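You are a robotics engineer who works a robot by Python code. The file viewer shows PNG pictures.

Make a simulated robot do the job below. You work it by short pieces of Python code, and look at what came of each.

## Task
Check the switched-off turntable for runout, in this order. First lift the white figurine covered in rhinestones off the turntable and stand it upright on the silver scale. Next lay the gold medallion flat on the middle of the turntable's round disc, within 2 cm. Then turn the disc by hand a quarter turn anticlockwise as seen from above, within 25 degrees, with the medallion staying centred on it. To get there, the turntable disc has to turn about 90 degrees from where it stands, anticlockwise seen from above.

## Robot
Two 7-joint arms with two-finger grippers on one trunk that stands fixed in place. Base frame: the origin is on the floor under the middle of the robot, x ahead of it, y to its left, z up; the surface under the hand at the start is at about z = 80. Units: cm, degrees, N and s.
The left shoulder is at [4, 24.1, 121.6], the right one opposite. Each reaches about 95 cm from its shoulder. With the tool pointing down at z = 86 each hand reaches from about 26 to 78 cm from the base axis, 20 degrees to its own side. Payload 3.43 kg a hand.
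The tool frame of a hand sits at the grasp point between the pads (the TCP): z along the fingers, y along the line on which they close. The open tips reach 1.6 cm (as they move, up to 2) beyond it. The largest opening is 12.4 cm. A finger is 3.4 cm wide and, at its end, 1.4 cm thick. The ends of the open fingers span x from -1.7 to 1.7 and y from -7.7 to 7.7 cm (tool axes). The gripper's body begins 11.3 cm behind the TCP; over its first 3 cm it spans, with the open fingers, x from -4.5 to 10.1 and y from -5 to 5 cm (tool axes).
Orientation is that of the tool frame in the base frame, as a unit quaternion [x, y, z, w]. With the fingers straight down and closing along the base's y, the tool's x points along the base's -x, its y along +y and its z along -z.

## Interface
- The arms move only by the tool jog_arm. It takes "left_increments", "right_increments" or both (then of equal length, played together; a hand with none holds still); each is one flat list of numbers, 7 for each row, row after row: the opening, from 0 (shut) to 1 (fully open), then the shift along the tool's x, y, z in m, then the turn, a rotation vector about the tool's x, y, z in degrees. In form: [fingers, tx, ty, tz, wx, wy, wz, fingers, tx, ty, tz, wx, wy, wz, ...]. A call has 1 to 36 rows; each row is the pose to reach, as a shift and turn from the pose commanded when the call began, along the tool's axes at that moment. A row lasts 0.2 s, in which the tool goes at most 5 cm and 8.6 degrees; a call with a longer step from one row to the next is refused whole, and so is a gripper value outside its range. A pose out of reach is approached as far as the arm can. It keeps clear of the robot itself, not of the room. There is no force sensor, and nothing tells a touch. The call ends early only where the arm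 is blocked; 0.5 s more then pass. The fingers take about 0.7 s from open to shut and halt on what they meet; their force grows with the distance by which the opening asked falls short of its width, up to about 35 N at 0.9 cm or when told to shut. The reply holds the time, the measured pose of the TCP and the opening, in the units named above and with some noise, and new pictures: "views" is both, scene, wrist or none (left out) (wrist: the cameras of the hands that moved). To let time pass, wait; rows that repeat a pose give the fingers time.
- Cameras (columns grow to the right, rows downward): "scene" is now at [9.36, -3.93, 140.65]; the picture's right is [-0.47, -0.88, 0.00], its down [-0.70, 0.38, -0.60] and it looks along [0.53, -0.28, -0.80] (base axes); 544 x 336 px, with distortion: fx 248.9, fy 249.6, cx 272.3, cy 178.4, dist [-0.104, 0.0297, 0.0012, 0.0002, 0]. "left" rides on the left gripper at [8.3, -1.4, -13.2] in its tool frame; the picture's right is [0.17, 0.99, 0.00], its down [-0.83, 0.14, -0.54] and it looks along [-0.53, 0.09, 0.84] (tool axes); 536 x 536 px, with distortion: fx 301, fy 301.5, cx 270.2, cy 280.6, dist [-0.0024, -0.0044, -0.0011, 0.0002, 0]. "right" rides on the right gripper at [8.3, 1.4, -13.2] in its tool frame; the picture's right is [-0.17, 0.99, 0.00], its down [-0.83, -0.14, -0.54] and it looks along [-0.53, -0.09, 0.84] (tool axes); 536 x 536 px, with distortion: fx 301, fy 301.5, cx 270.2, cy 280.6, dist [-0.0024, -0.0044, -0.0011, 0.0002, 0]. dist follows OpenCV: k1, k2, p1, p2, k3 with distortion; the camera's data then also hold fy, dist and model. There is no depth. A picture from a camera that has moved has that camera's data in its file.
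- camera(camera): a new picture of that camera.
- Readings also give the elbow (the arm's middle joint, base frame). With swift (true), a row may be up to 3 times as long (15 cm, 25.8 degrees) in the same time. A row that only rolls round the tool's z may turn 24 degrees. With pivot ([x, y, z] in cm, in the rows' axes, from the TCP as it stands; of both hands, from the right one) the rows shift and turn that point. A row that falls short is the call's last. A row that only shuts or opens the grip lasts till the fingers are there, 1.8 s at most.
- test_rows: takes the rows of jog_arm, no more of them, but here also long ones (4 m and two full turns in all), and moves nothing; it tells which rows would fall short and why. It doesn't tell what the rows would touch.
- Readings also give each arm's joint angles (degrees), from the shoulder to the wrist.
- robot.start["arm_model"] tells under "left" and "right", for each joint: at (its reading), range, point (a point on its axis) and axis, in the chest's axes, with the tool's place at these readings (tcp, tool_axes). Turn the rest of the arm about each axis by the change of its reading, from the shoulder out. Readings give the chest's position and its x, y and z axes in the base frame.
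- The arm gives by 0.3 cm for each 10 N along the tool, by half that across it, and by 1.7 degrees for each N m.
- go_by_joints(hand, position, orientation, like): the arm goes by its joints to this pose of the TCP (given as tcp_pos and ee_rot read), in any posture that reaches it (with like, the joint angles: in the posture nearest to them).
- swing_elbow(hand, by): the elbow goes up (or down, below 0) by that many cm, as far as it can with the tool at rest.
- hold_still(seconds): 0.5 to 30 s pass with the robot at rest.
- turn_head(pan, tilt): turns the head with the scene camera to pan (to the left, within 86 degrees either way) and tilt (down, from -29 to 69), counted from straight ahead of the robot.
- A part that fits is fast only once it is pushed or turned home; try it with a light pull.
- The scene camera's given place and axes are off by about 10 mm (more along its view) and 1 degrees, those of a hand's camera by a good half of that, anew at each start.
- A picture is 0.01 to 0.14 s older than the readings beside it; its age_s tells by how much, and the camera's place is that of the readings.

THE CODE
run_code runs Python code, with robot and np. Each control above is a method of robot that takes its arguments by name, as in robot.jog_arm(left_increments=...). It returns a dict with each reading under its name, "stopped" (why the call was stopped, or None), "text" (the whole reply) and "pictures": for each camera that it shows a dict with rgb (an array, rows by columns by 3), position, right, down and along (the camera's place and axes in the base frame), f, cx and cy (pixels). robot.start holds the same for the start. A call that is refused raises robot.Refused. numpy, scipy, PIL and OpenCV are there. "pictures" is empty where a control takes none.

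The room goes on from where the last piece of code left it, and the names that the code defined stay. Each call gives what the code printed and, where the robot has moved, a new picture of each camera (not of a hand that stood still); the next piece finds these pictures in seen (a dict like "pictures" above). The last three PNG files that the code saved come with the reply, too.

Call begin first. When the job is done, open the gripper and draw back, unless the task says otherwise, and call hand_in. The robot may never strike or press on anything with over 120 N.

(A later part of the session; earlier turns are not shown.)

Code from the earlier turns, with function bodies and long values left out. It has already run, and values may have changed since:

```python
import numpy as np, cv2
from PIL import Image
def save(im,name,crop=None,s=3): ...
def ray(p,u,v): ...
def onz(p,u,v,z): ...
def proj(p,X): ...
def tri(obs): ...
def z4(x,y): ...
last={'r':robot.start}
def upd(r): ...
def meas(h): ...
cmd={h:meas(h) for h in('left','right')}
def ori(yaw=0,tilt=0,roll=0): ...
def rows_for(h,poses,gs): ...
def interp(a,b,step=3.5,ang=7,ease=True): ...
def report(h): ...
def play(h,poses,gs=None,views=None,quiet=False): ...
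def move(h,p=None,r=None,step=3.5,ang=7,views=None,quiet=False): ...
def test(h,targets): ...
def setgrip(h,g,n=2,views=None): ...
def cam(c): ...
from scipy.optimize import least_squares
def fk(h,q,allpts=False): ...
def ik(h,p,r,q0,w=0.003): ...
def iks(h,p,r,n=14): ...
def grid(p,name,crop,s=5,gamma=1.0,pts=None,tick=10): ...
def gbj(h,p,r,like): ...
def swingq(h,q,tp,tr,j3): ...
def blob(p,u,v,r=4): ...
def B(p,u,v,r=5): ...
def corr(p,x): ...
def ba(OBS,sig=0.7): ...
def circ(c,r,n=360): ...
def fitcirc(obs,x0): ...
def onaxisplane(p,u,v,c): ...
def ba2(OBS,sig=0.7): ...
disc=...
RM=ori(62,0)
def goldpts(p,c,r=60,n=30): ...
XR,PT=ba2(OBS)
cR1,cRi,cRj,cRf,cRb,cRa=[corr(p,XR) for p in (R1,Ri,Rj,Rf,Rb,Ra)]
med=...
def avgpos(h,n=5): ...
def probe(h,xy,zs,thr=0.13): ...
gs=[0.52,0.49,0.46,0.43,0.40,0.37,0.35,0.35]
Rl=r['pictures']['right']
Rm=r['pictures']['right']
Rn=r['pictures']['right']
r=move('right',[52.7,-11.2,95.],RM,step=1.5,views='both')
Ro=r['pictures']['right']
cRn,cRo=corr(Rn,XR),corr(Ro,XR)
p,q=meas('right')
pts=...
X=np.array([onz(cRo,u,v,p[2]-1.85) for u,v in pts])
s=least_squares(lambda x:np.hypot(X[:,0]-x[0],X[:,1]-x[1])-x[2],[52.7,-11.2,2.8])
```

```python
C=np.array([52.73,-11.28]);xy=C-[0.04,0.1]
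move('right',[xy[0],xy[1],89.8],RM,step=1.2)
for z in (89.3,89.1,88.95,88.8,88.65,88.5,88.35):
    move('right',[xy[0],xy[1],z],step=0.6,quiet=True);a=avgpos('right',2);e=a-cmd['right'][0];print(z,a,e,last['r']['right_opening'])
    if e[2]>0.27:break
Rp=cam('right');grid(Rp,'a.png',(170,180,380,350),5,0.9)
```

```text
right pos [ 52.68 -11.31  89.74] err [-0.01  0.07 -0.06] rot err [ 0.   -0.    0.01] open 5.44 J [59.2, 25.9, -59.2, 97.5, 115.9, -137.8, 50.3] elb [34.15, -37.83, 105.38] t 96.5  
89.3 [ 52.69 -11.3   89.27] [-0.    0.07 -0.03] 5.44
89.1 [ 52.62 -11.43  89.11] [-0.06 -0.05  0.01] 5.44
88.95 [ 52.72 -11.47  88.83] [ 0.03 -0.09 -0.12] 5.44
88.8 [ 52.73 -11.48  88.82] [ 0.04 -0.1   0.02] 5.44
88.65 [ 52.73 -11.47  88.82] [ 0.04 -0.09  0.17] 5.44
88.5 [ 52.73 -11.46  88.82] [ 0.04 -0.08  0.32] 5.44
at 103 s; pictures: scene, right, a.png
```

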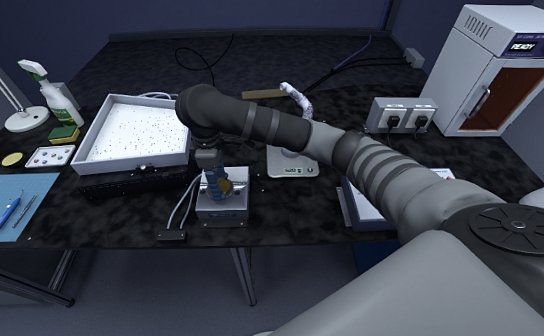

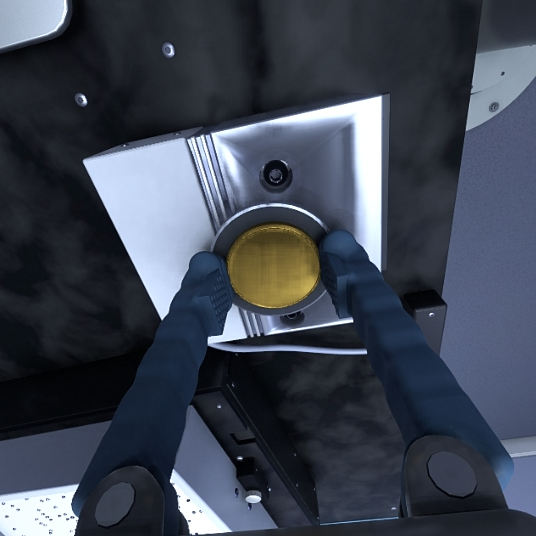

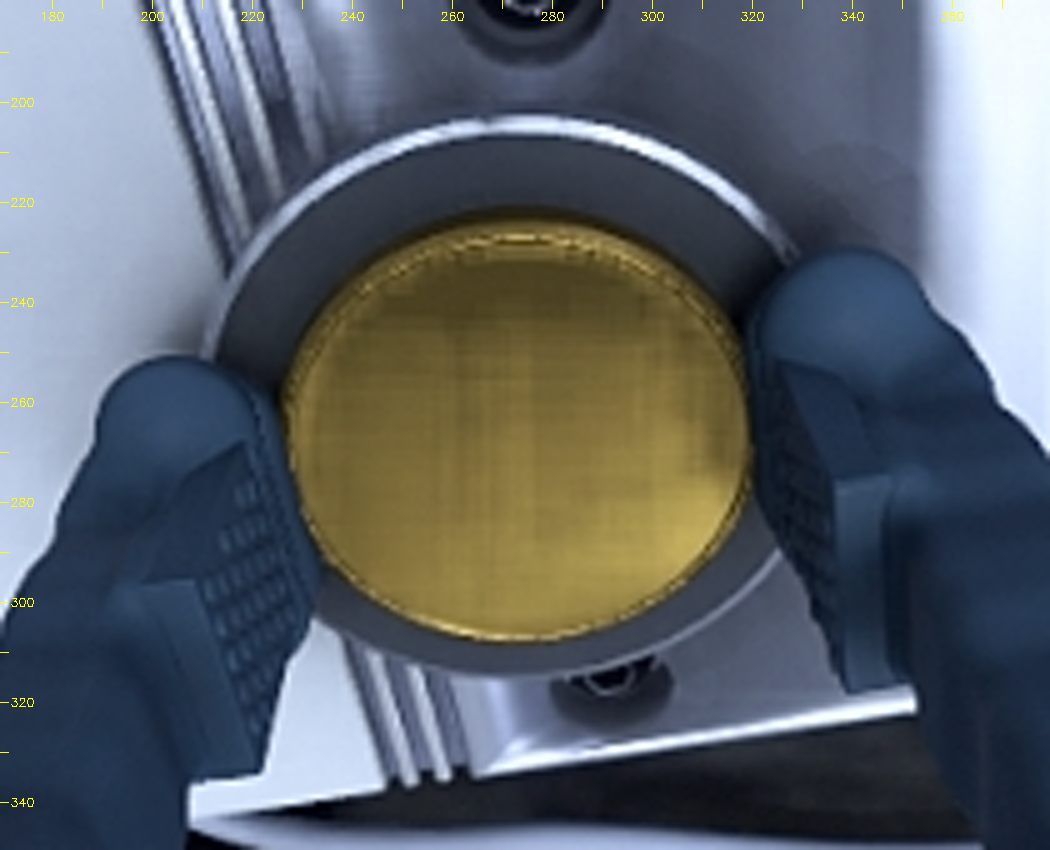

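```python
move('right',[xy[0],xy[1],88.9],step=0.6)
gs=[0.39,0.42,0.45,0.48,0.51,0.55,0.55,0.55]
r=play('right',[cmd['right']]*len(gs),gs)
r=move('right',[C[0],C[1],91.5],step=0.8)
r=setgrip('right',0.85,4,views='both');Rq=r['pictures']['right']
grid(Rq,'a.png',(170,150,380,330),5,0.9)
```

```text
right pos [ 52.73 -11.45  88.82] err [ 0.04 -0.07 -0.08] rot err [ 0.   -0.    0.01] open 5.44 J [57.4, 25.3, -57.9, 97.1, 114.3, -138.3, 49.6] elb [33.44, -37.72, 104.5] t 103.0  
right pos [ 52.56 -11.45  88.91] err [-0.13 -0.07  0.01] rot err [ 0.   -0.    0.01] open 6.83 J [57.4, 25.4, -58.0, 97.3, 114.3, -138.2, 49.7] elb [33.55, -37.41, 104.37] t 105.6  
right pos [ 52.8  -11.36  91.51] err [ 0.07 -0.08  0.01] rot err [-0.04 -0.16  0.01] open 6.83 J [61.7, 26.3, -60.0, 97.9, 118.9, -138.7, 52.1] elb [34.91, -37.79, 106.86] t 107.2  
right pos [ 52.8  -11.36  91.51] err [ 0.07 -0.08  0.01] rot err [-0.04 -0.16  0.01] open 10.55 J [61.7, 26.3, -60.0, 97.9, 119.0, -138.7, 52.1] elb [34.91, -37.79, 106.86] t 108.5
at 109 s; pictures: scene, right, a.png
```

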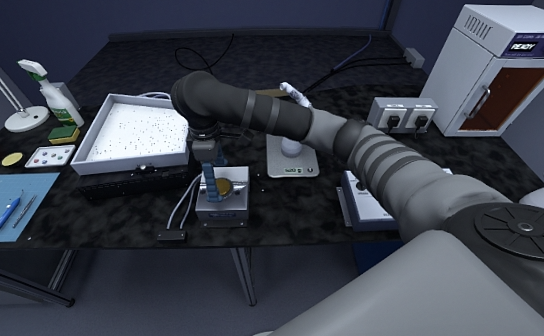

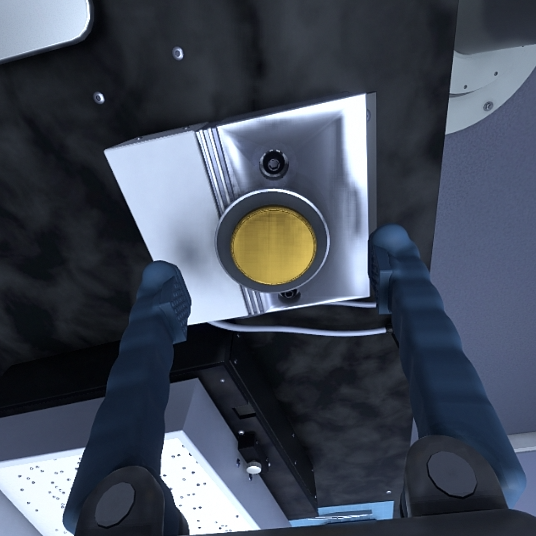

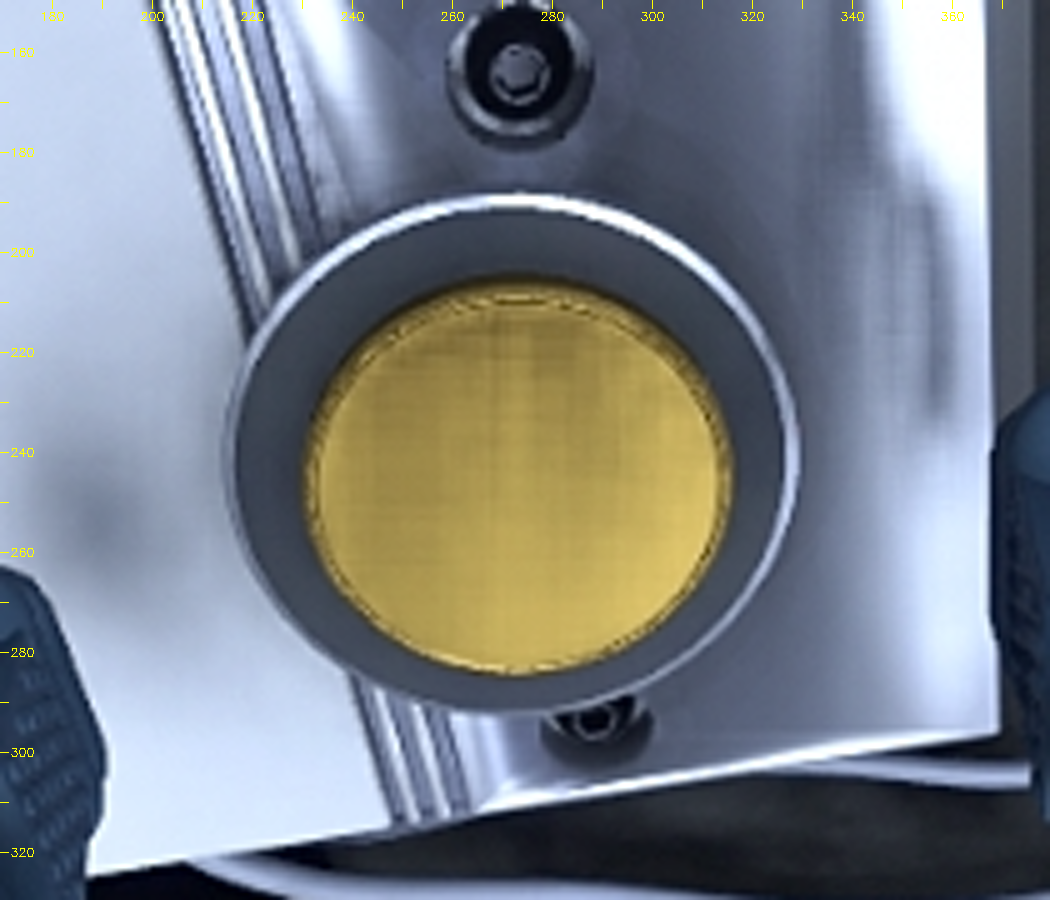

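```python
def top(p,z=87.0,half=6,ppc=50,c=None):
    c=C if c is None else c;cp=corr(p,XR);n=int(2*half*ppc)
    g=(np.arange(n)-n/2+.5)/ppc;YY,XX=np.meshgrid(c[1]-g,c[0]-g)   # up = +x, left = +y
    uv=proj(cp,np.stack([XX.ravel(),YY.ravel(),np.full(n*n,z)],1)).reshape(n,n,2).astype(np.float32)
    return cv2.remap(p['rgb'],uv[...,0],uv[...,1],cv2.INTER_CUBIC)
def edgefit(p,z,r0,c=None,dr=0.35,sign=0):
    c=C if c is None else c;cp=corr(p,XR);g=cv2.GaussianBlur(p['rgb'].astype(np.float32),(0,0),0.6)
    g=g[...,0]-g[...,2] if sign==0 else g.mean(2)
    a=np.linspace(0,2*np.pi,72,endpoint=False);rr=np.linspace(r0-dr,r0+dr,41);A,Rr=np.meshgrid(a,rr,indexing='ij')
    X=np.stack([c[0]+Rr*np.cos(A),c[1]+Rr*np.sin(A),np.full(A.shape,z)],-1)
    uv=proj(cp,X.reshape(-1,3)).reshape(72,41,2).astype(np.float32);v=cv2.remap(g,uv[...,0],uv[...,1],cv2.INTER_LINEAR)
    d=np.gradient(v,axis=1);i=(-d if sign==0 else d).argmax(1);E=X[np.arange(72),i]
    return least_squares(lambda x:np.hypot(E[:,0]-x[0],E[:,1]-x[1])-x[2],[c[0],c[1],r0],loss='cauchy',f_scale=0.05).x
print('disc',edgefit(Rq,86.55,3.7,sign=1),'medal',edgefit(Rq,86.8,2.78))
test('right',[(np.array([C[0],C[1],91.5]),ori(17,0)),(np.array([C[0],C[1],91.5]),ori(-28,0)),(np.array([C[0],C[1],88.1]),ori(-28,0)),(np.array([C[0],C[1],88.1]),ori(17,0)),(np.array([C[0],C[1],88.1]),ori(62,0))])
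r=move('right',None,ori(-28,0),ang=7,views='both');Rr_=r['pictures']['right']
print('disc',edgefit(Rr_,86.55,3.7,sign=1),'medal',edgefit(Rr_,86.8,2.78))
Image.fromarray(np.concatenate([top(Rq),top(Rr_)],1)).save('a.png')
```

```text
disc [ 52.81 -11.31   3.74] medal [ 52.73 -11.23   2.89]
every row is in reach
right pos [ 52.83 -11.29  91.43] err [ 0.1  -0.01 -0.07] rot err [-0.14 -0.08 -0.02] open 10.55 J [72.1, 30.0, -74.7, 97.6, 117.0, -121.4, 134.3] elb [35.8, -39.9, 112.25] t 111.9  
disc [ 52.81 -11.28   3.74] medal [ 52.73 -11.46   2.86]
at 112 s; pictures: scene, right, a.png
```

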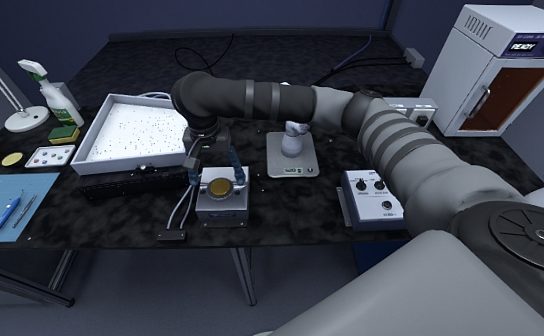

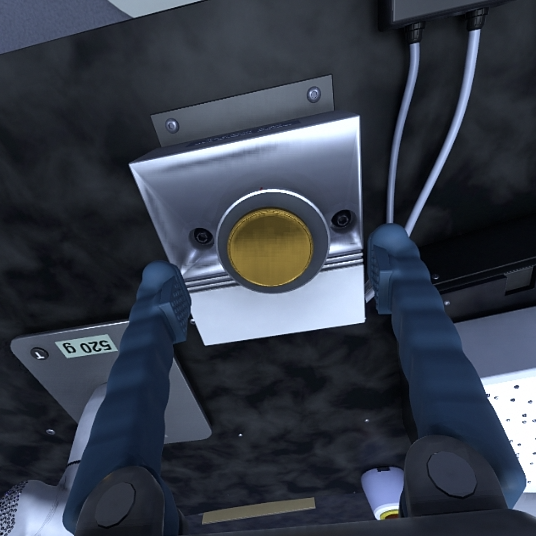

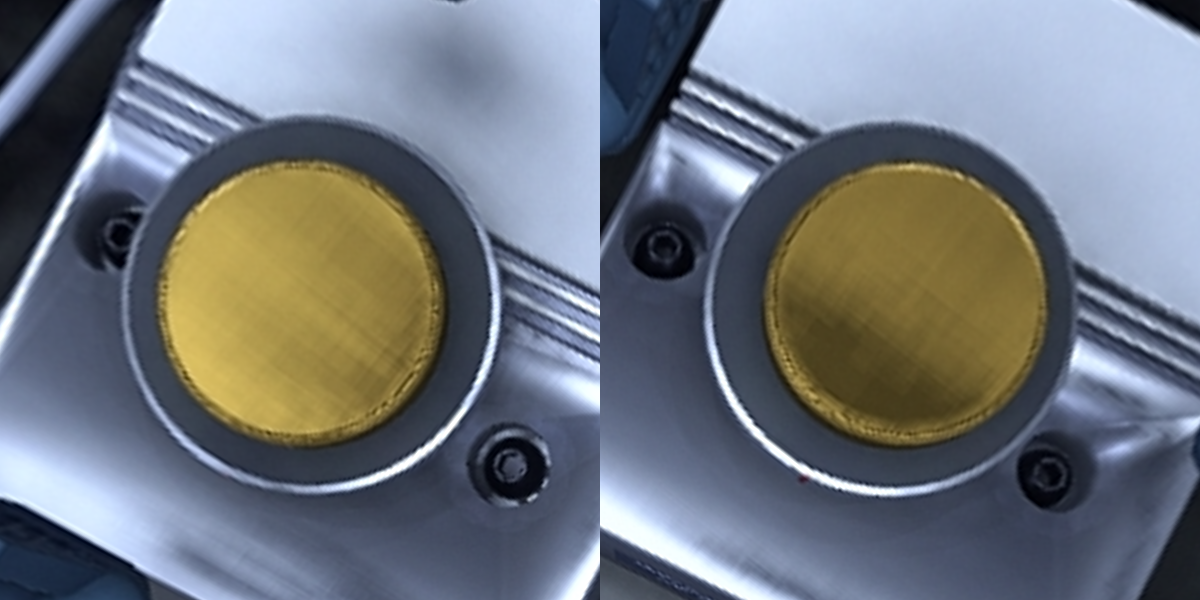

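```python
C=np.array([52.79,-11.29])
def redmark(p):
    im=p['rgb'].astype(float);cp=corr(p,XR);s=im[...,0]-np.maximum(im[...,1],im[...,2])-0.6*np.abs(im[...,1]-im[...,2])
    m=np.zeros(s.shape,np.uint8);uv=proj(cp,circ([C[0],C[1],86.3],3.85)).round().astype(np.int32);cv2.polylines(m,[uv],True,1,13)
    s=cv2.GaussianBlur(s,(0,0),0.8)*m;v,u=np.unravel_index(s.argmax(),s.shape);X=onz(cp,u,v,86.3)
    return (int(u),int(v)),round(s.max(),1),'az',round(np.degrees(np.arctan2(X[1]-C[1],X[0]-C[0]))%360,1),'r',round(np.hypot(*(X[:2]-C)),2)
print(redmark(Rr_))
setgrip('right',0.72,3)
move('right',[C[0],C[1],89.2],step=0.8,quiet=True)
r=move('right',[C[0],C[1],88.15],step=0.35,views='wrist');Rs=r['pictures']['right'];print(redmark(Rs))
grid(Rs,'a.png',(150,170,400,350),4,0.9)
```

```text
((0, 0), np.float64(-0.0), 'az', np.float64(187.3), 'r', np.float64(17.72))
right pos [ 52.83 -11.3   91.43] err [ 0.1  -0.02 -0.07] rot err [-0.14 -0.08 -0.02] open 8.96 J [72.1, 30.0, -74.7, 97.6, 117.0, -121.4, 134.3] elb [35.94, -39.86, 112.18] t 112.8  
right pos [ 52.78 -11.31  88.16] err [-0.01 -0.02  0.01] rot err [-0.11  0.03 -0.02] open 8.96 J [67.6, 29.4, -73.5, 96.5, 112.0, -119.9, 132.0] elb [35.36, -39.59, 109.75] t 115.5  
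((260, 207), np.float64(0.6), 'az', np.float64(150.8), 'r', np.float64(3.89))
at 115 s; pictures: scene, right, a.png
```

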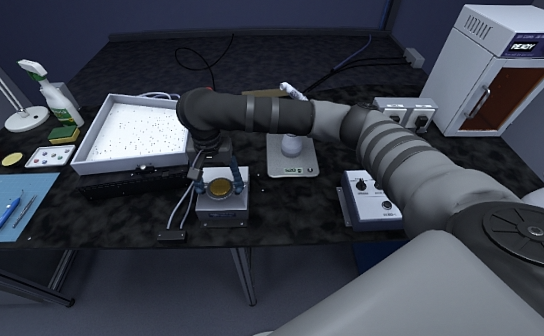

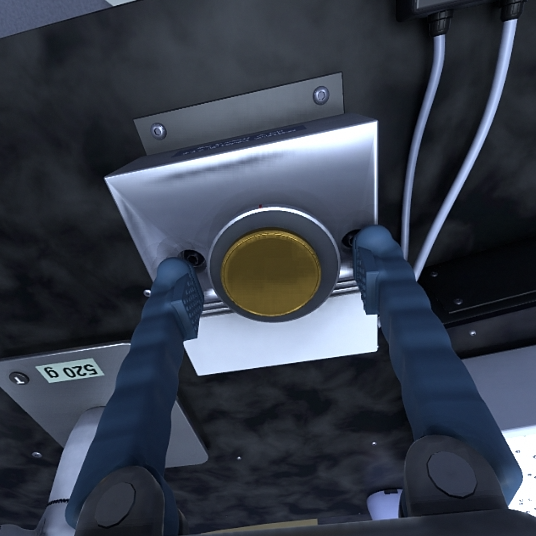

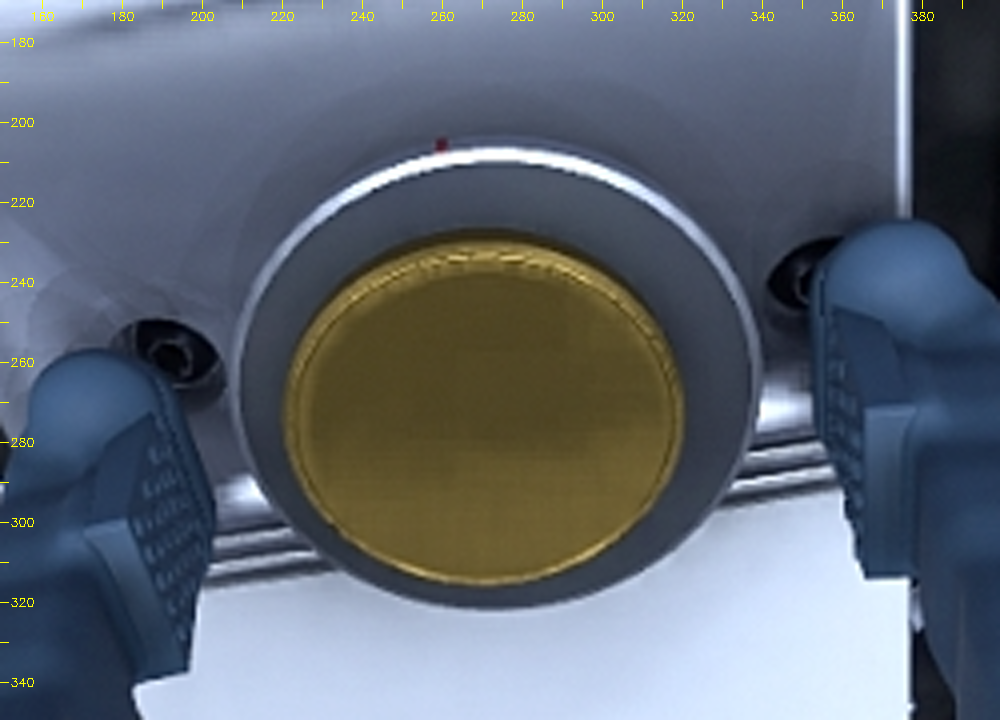

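```python
gs=[0.68,0.65,0.62,0.60,0.58,0.565,0.565,0.565]
r=play('right',[cmd['right']]*len(gs),gs,views='wrist');Rt=r['pictures']['right'];print(redmark(Rt))
r=move('right',None,ori(-8,0),ang=2.5,views='both');Ru=r['pictures']['right'];print(redmark(Ru))
Image.fromarray(np.concatenate([top(Rt,86.55),top(Ru,86.55)],1)).save('a.png')
```

```text
right pos [ 52.78 -11.27  88.83] err [-0.01  0.02  0.68] rot err [-0.22  0.06 -0.13] open 6.9 J [68.3, 29.5, -73.5, 96.7, 112.7, -120.2, 132.5] elb [35.4, -39.33, 110.13] t 118.0  
((0, 0), np.float64(-0.0), 'az', np.float64(183.7), 'r', np.float64(16.15))
right pos [ 52.69 -11.18  88.87] err [-0.1   0.11  0.72] rot err [-0.8   0.06 -1.18] open 6.91 J [67.6, 28.8, -72.5, 96.5, 113.1, -122.5, 114.7] elb [35.21, -39.37, 109.56] t 120.8 STOP stopped in row 11 (right hand): the arm was blocked; the commanded pose is now the measured one
time: 120.8
left_tcp_pos: [47.94, 32.13, 117.67]
left_ee_rot: [0.571, 0.817, -0.048, 0.07]
left_opening: 12.41
left_joint angles: [153.0, -17.0, 142.1, 102.7, 16.3, 85.2, 38.4]
left_elbow: [22.39, 15.31, 152.51]
right_tcp_pos: [52.69, -11.18, 88.87]
right_ee_rot: [0.08, 0.997, -0.007, 0.0]
right_opening: 6.91
right_joint angles: [67.6, 28.8, -72.5, 96.5, 113.1, -122.5, 114.7]
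right_elbow: [35.21, -39.37, 109.56]
right joints allow a turn about the tool's z of: [60.0, -300.0]
chest position: [0.05, -0.07, 121.58]
chest axes: [[1.0, -0.0001, 0.0003], [0.0001, 1.0, 0.0001], [-0.0003, -0.0001, 1.0]]
head pan, tilt: [-28.1, 49.9]
stopped in row 11 (right hand): the arm was blocked; the commanded pose is now the measured one
((0, 0), np.float64(-0.0), 'az', np.float64(202.8), 'r', np.float64(16.11))
at 121 s; pictures: scene, right, a.png
```

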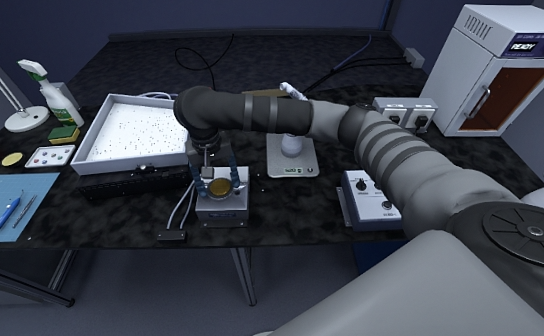

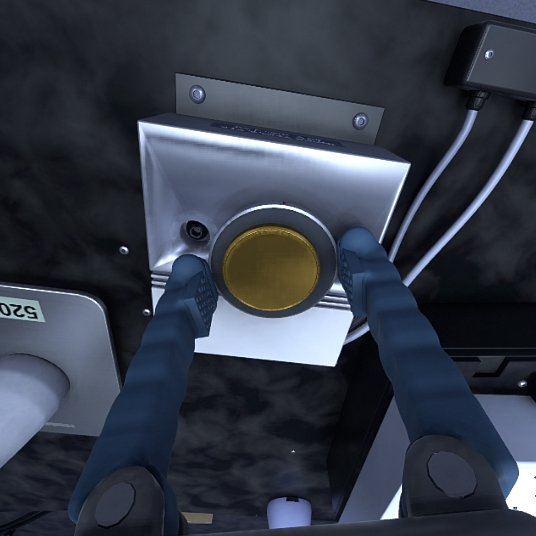

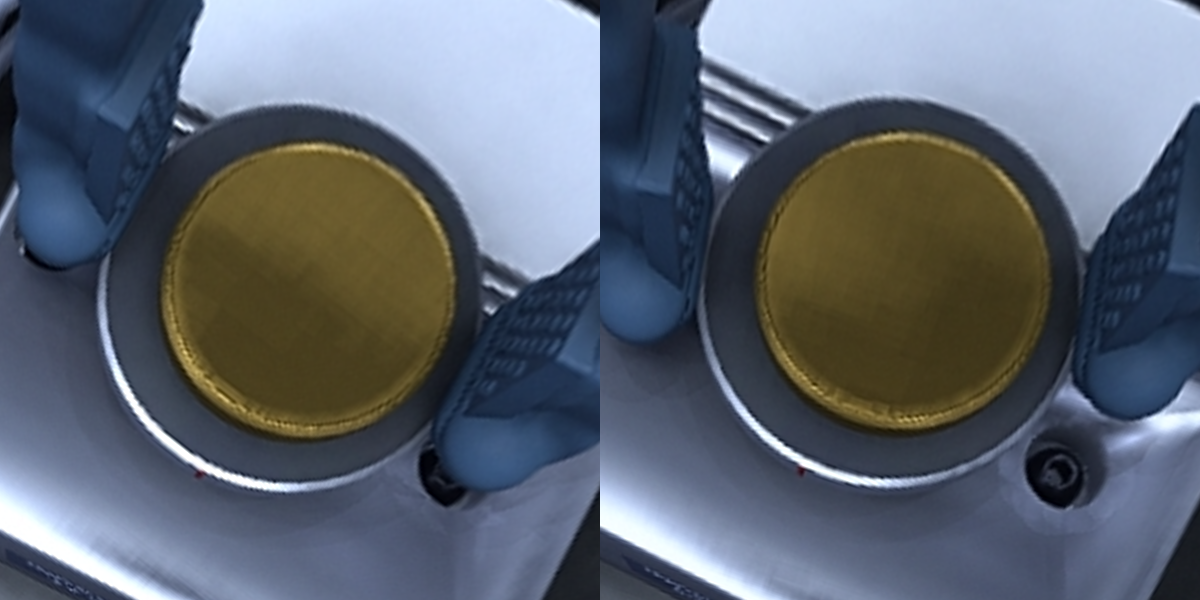

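```python
p,q=meas('right')
r=move('right',p+[0,0,2.5],q,step=0.6,views='wrist');Rv=r['pictures']['right']
grid(Rt,'a.png',(160,180,390,350),4,0.8)
grid(Ru,'b.png',(160,180,390,350),4,0.8)
def hp(p,z=87.05):
    t=top(p,z,half=3.2,ppc=80).astype(np.float32)[...,:2].mean(2);h=t/cv2.GaussianBlur(t,(0,0),14)-1
    return np.clip(128+h*1800,0,255).astype(np.uint8)
Image.fromarray(np.concatenate([np.concatenate([hp(Rq),hp(Rr_),hp(Rs)],1),np.concatenate([hp(Rt),hp(Ru),hp(Rv)],1)],0)).save('c.png')
```

```text
right pos [ 52.8  -11.21  91.05] err [ 0.11 -0.03 -0.32] rot err [ 0.01  0.11 -0.23] open 7.01 J [70.8, 29.3, -73.4, 97.4, 116.8, -123.6, 116.8] elb [36.02, -39.38, 111.5] t 122.7
at 123 s; pictures: scene, right, a.png, b.png, c.png
```

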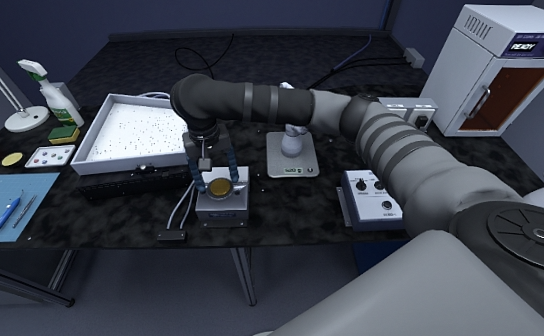

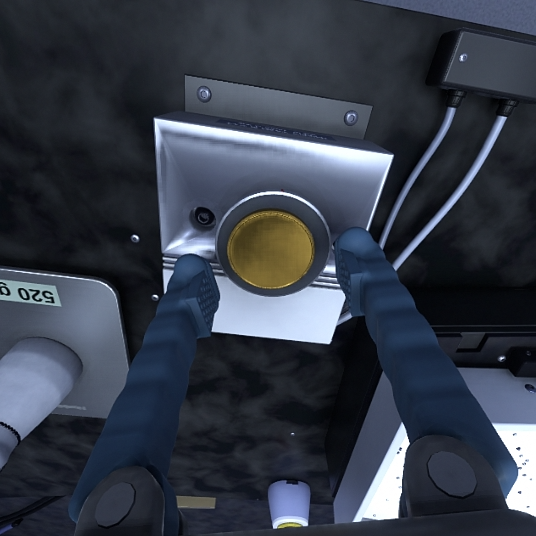

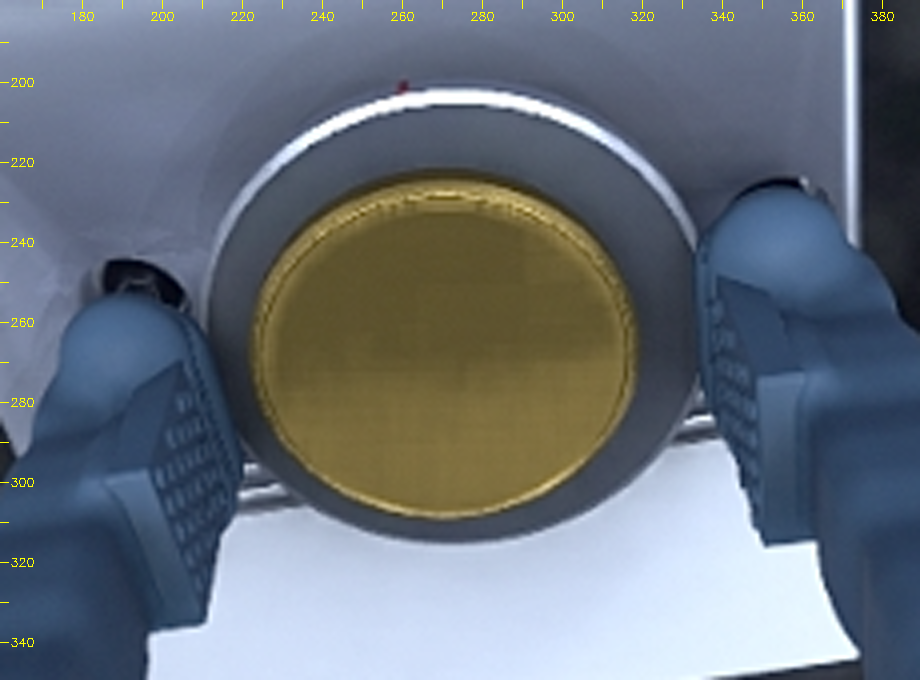

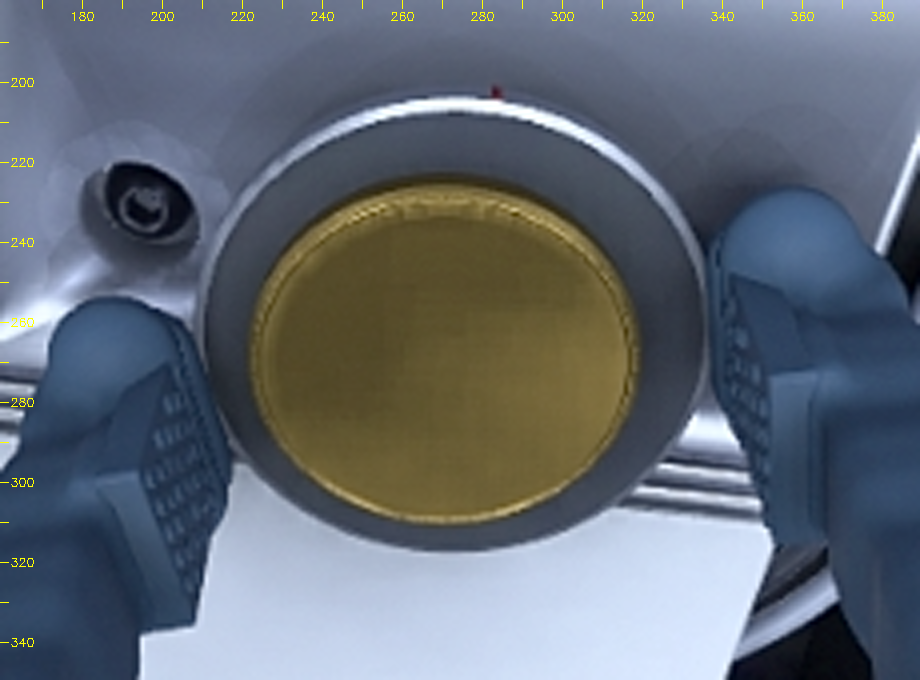

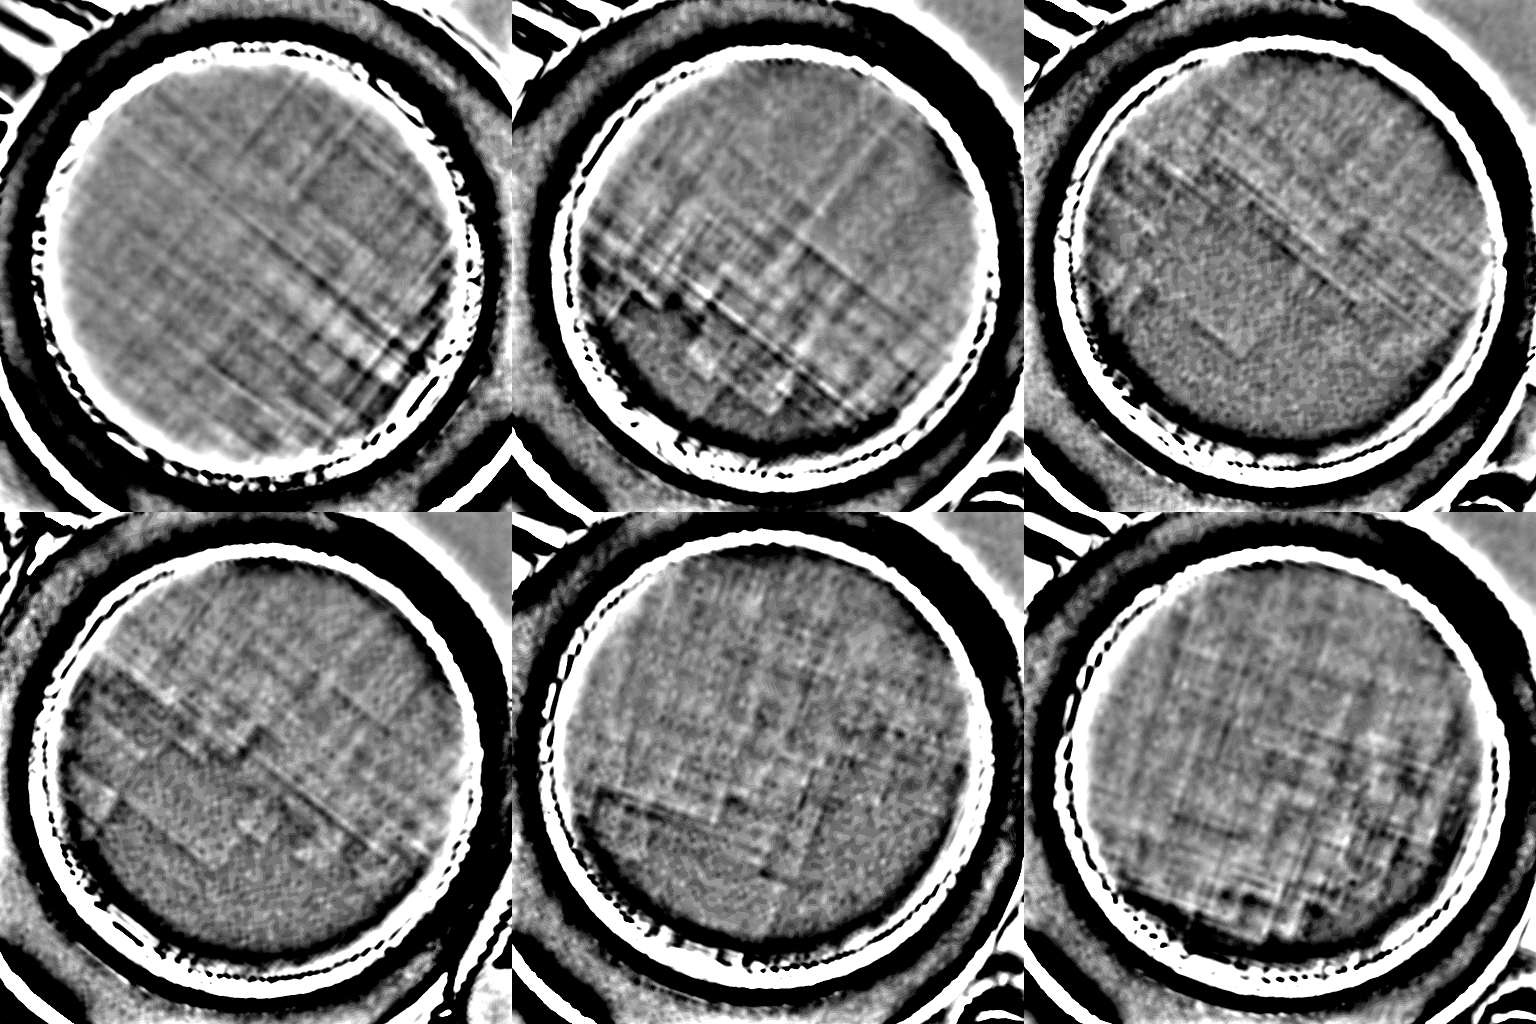

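```python
p,q=meas('right');print(p,cmd['right'][0]);cmd['right']=(p,q)
setgrip('right',0.85,3)
ims=[];V={}
for yaw in (-28,15,40):
    r=move('right',[C[0],C[1],91.5],ori(yaw,0),views='wrist');V[yaw]=r['pictures']['right'];ims.append(hp(V[yaw]))
Image.fromarray(np.concatenate(ims,1)).save('a.png')
def texang(p):
    h=hp(p).astype(np.float32)-128;n=h.shape[0];yy,xx=np.mgrid[:n,:n]-n/2;w=np.clip((2.3*80-np.hypot(xx,yy))/30,0,1)
    F=np.abs(np.fft.fftshift(np.fft.fft2((h-h[w>0].mean())*w,(1024,1024))))**2
    an=np.arange(0,180,1.);rr=np.arange(25,90);A,Rr=np.meshgrid(np.radians(an),rr,indexing='ij')
    s=(cv2.remap(F.astype(np.float32),(512+Rr*np.cos(A)).astype(np.float32),(512-Rr*np.sin(A)).astype(np.float32),cv2.INTER_LINEAR)*Rr).sum(1)
    s=s[:90]+s[90:];return float(an[s.argmax()]),round(float(s.max()/np.median(s)),1)
for n,p in [('q',Rq),('r',Rr_),('s',Rs),('t',Rt),('u',Ru),('v',Rv)]+list(V.items()):print(n,texang(p))
```

```text
[ 52.8  -11.21  91.05] [ 52.69 -11.18  91.37]
right pos [ 52.8  -11.22  91.05] err [ 0.   -0.01  0.  ] rot err [0. 0. 0.] open 10.52 J [70.8, 29.3, -73.4, 97.4, 116.8, -123.6, 116.8] elb [36.02, -39.38, 111.5] t 123.8  
right pos [ 52.8  -11.39  91.46] err [ 0.01 -0.1  -0.04] rot err [-0.03 -0.11  0.12] open 10.52 J [72.7, 30.2, -75.3, 97.9, 117.0, -120.6, 133.8] elb [35.8, -40.01, 112.49] t 125.4  
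right pos [ 52.79 -11.42  91.7 ] err [ 0.   -0.13  0.2 ] rot err [0.21 0.14 0.29] open 10.52 J [67.9, 28.9, -68.4, 97.7, 117.9, -128.1, 93.8] elb [35.37, -39.21, 109.83] t 127.6  
right pos [ 52.89 -11.28  91.67] err [0.1  0.01 0.17] rot err [-0.19  0.18  0.13] open 10.52 J [65.3, 27.6, -64.8, 97.5, 118.4, -133.0, 71.2] elb [35.0, -38.62, 108.65] t 129.4  
q (52.0, 24.2)
r (52.0, 14.7)
s (51.0, 6.3)
t (51.0, 8.1)
u (71.0, 5.9)
v (70.0, 10.7)
-28 (52.0, 11.5)
15 (5.0, 12.1)
40 (30.0, 15.2)
at 129 s; pictures: scene, right, a.png
```

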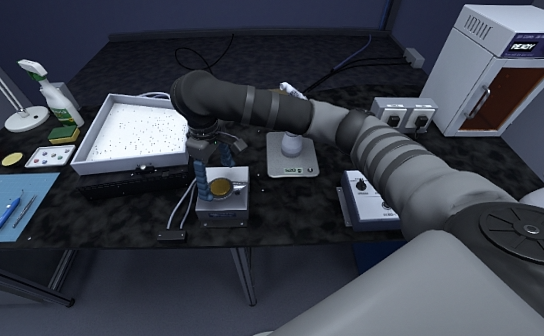

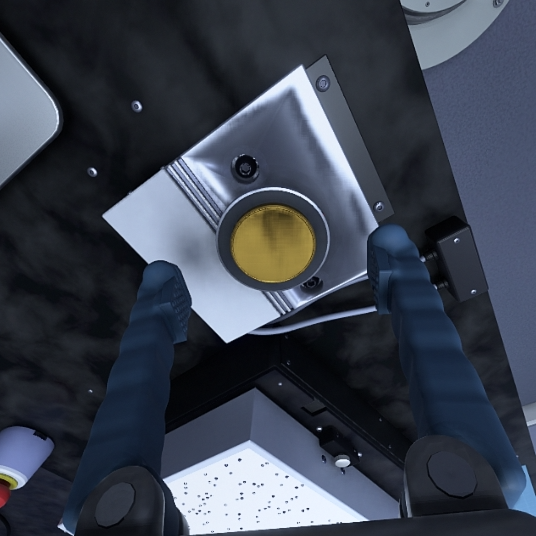

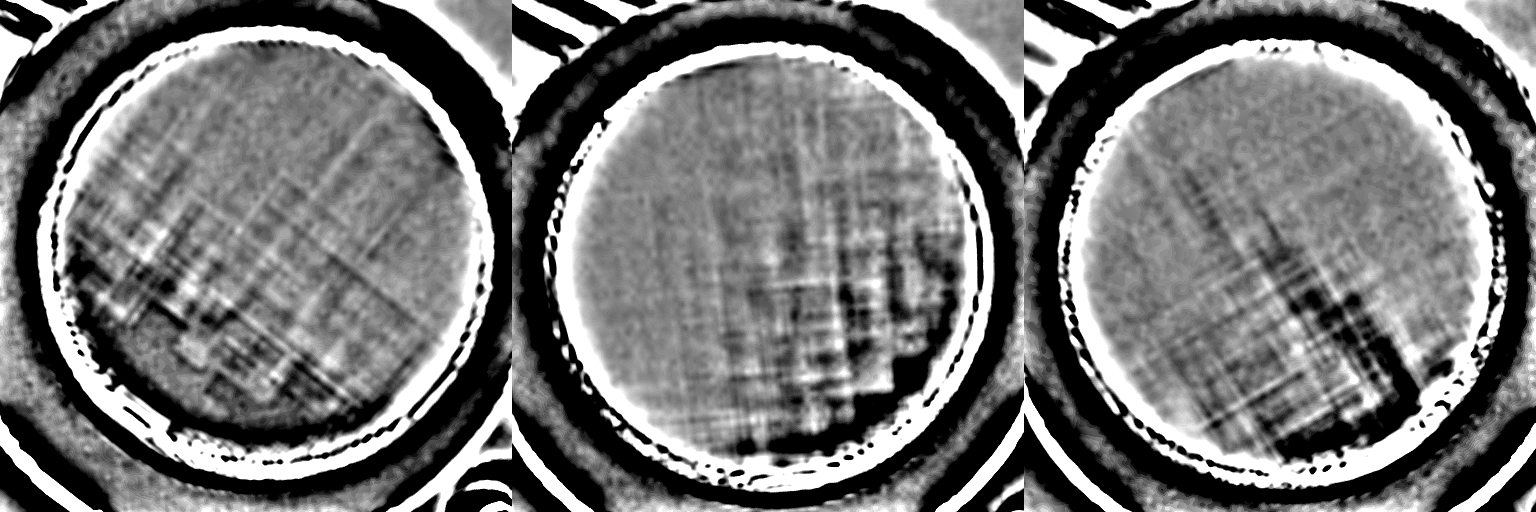

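```python
tp=np.array([C[0]+1,C[1],91.5])
test('right',[(tp,ori(0,20)),(tp,ori(-10,45))])
r=move('right',tp,ori(0,20),quiet=True)
r=move('right',tp,ori(-10,45),views='both');Rw=r['pictures']['right']
uv=proj(corr(Rw,XR),[C[0],C[1],86.3])[0].astype(int)
grid(Rw,'a.png',(uv[0]-90,uv[1]-60,uv[0]+90,uv[1]+50),6,0.8)
```

```text
every row is in reach
right pos [ 53.64 -11.17  91.68] err [-0.15  0.12  0.18] rot err [ 0.02 -0.1   0.32] open 10.52 J [53.0, 31.3, -72.9, 124.1, 61.4, -128.5, 129.3] elb [30.92, -40.59, 102.63] t 133.3
at 133 s; pictures: scene, right, a.png
```

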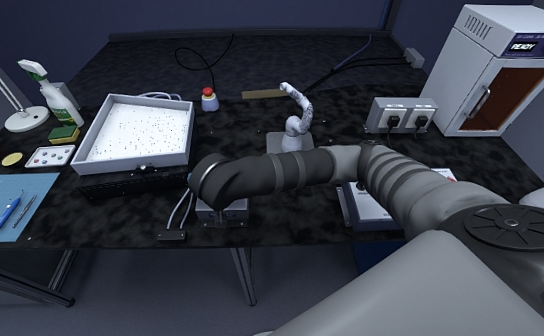

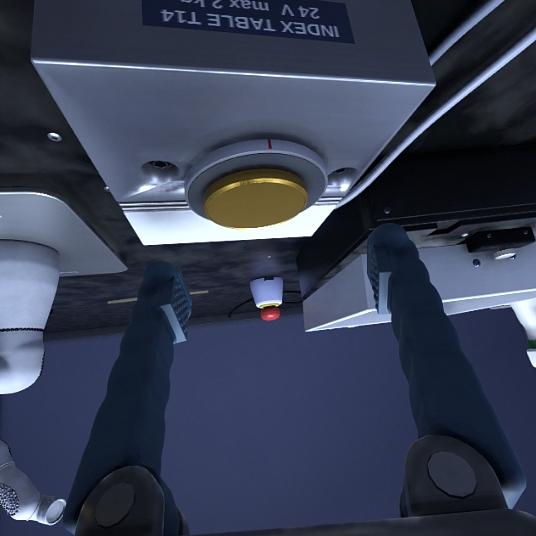

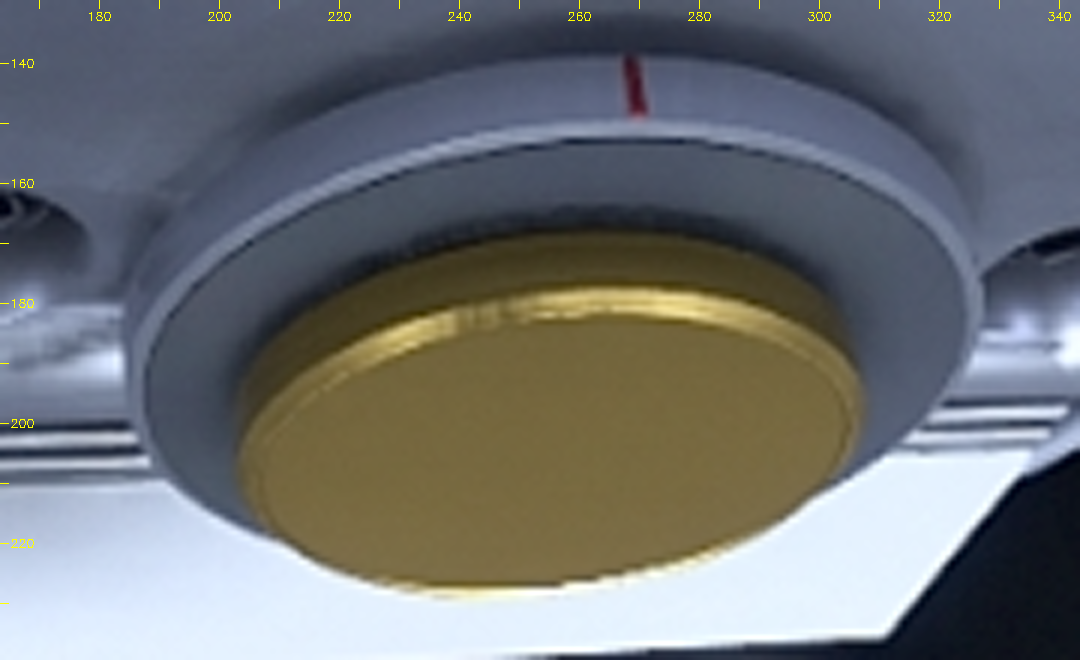

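```python
import time
def markaz(p,u,v,rad=3.8):
    o,d=ray(corr(p,XR),u,v);a=d[:2]@d[:2];b=2*(o[:2]-C)@d[:2];c=(o[:2]-C)@(o[:2]-C)-rad**2
    t=(-b-np.sqrt(max(b*b-4*a*c,0)))/(2*a);X=o+t*d;return round(np.degrees(np.arctan2(X[1]-C[1],X[0]-C[0]))%360,1),round(X[2],2)
print(markaz(Rw,268.3,139),markaz(Rw,269.7,148.5))
r=move('right',[C[0],C[1],91.5],ori(-28,0),quiet=True)
r=upd(robot.swing_elbow(hand='right',by=5));report('right')
setgrip('right',0.70,3)
move('right',[C[0],C[1],88.5],step=0.8,quiet=True)
for z in (88.2,88.0,87.85,87.7,87.55,87.4,87.25):
    move('right',[C[0],C[1],z],step=0.6,quiet=True);a=avgpos('right',1);e=a-cmd['right'][0];print(z,a,e,last['r']['right_opening'])
    if e[2]>0.27:break
Rx=cam('right');grid(Rx,'a.png',(150,170,400,350),4,0.9)
```

```text
(np.float64(151.6), np.float64(86.07)) (np.float64(151.6), np.float64(86.54))
right pos [ 52.91 -11.3   91.62] err [ 0.12 -0.01  0.12] rot err [-0.19 -0.31  0.34] open 10.52 J [74.6, 30.6, -77.9, 98.0, 117.0, -118.1, 132.9] elb [36.09, -39.83, 113.3] t 136.3  
right pos [ 52.91 -11.3   91.62] err [ 0.12 -0.01  0.12] rot err [-0.08 -0.33  0.34] open 8.65 J [74.6, 30.6, -77.8, 98.0, 117.0, -118.2, 132.9] elb [36.09, -39.83, 113.3] t 137.5  
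88.2 [ 52.89 -11.24  88.35] [0.1  0.05 0.15] 8.65
88.0 [ 52.85 -11.24  88.06] [0.06 0.05 0.06] 8.65
87.85 [ 52.73 -11.35  87.91] [-0.06 -0.06  0.06] 8.65
87.7 [ 52.73 -11.35  87.9 ] [-0.06 -0.06  0.2 ] 8.65
87.55 [ 52.73 -11.35  87.89] [-0.06 -0.06  0.34] 8.65
at 143 s; pictures: scene, right, a.png
```

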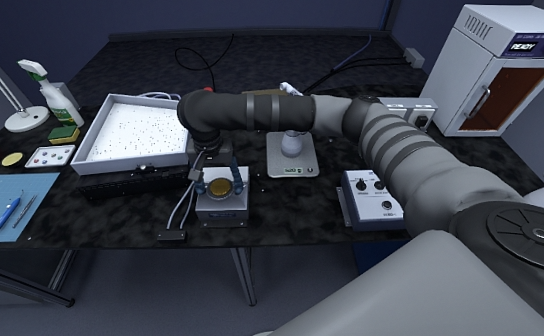

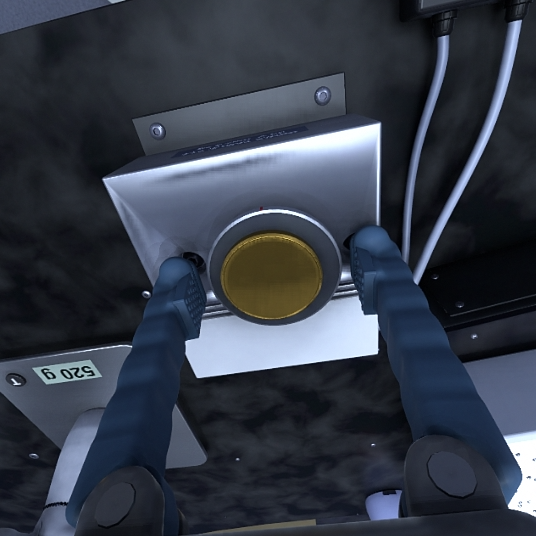

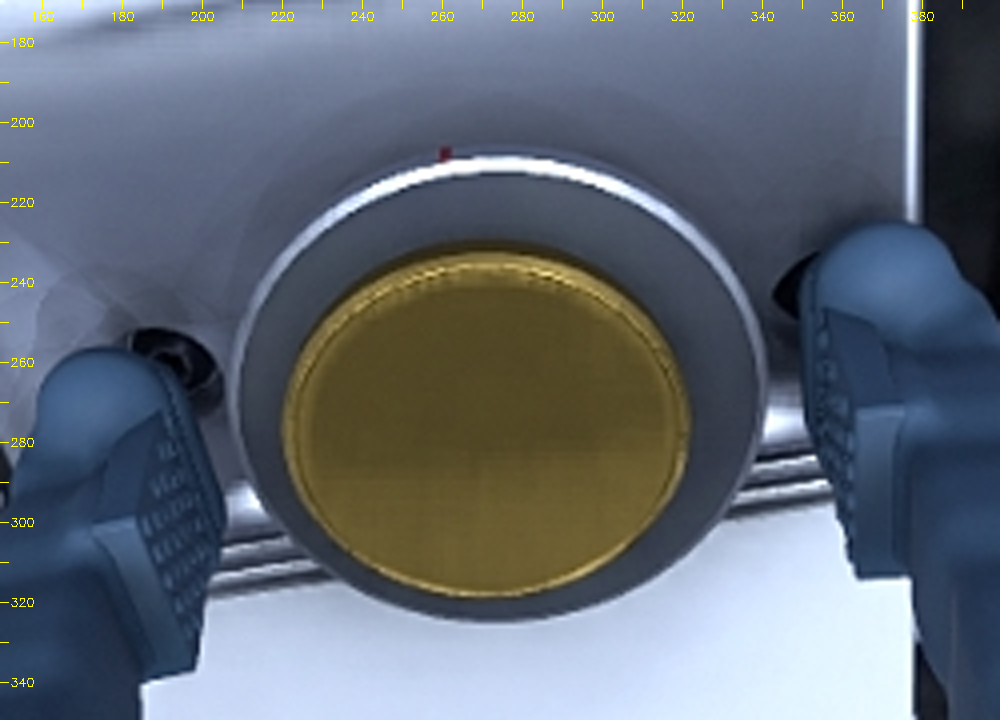

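```python
move('right',[C[0],C[1],88.03],step=0.6)
ims=[]
for g in (0.655,0.625,0.595,0.565):
    r=setgrip('right',g,3,views='wrist');print('   asked',round(g*12.41,2));ims.append(r['pictures']['right']['rgb'][190:350,150:400])
    if meas('right')[0][2]>88.3:break
while len(ims)<4:ims.append(ims[0]*0)
Image.fromarray(cv2.resize(np.concatenate([np.concatenate(ims[:2],1),np.concatenate(ims[2:],1)],0),None,fx=3,fy=3,interpolation=cv2.INTER_CUBIC)).save('a.png')
```

```text
right pos [ 52.85 -11.4   88.22] err [ 0.06 -0.11  0.19] rot err [-0.19 -0.31  0.34] open 8.65 J [70.9, 30.2, -78.1, 96.7, 111.9, -115.2, 130.1] elb [35.65, -39.74, 111.42] t 143.8  
right pos [ 52.84 -11.41  88.21] err [ 0.05 -0.12  0.18] rot err [-0.19 -0.31  0.34] open 8.1 J [70.9, 30.2, -78.1, 96.7, 111.8, -115.1, 130.1] elb [35.65, -39.74, 111.42] t 144.9  
   asked 8.13
right pos [ 52.83 -11.41  88.2 ] err [ 0.04 -0.12  0.17] rot err [-0.19 -0.31  0.34] open 7.79 J [70.9, 30.3, -78.1, 96.7, 111.8, -115.1, 130.1] elb [35.65, -39.74, 111.42] t 145.9  
   asked 7.76
right pos [ 52.84 -11.41  88.3 ] err [ 0.05 -0.12  0.27] rot err [-0.81  0.08  0.34] open 7.54 J [71.3, 29.8, -78.5, 96.2, 112.4, -115.7, 130.5] elb [35.72, -39.77, 111.48] t 146.9  
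   asked 7.38
right pos [ 52.85 -11.31  88.9 ] err [ 0.06 -0.02  0.87] rot err [-0.72 -0.06  0.23] open 6.94 J [71.9, 29.8, -78.5, 96.3, 113.1, -116.0, 130.9] elb [35.89, -40.04, 111.88] t 148.1  
   asked 7.01
at 148 s; pictures: scene, right, a.png
```

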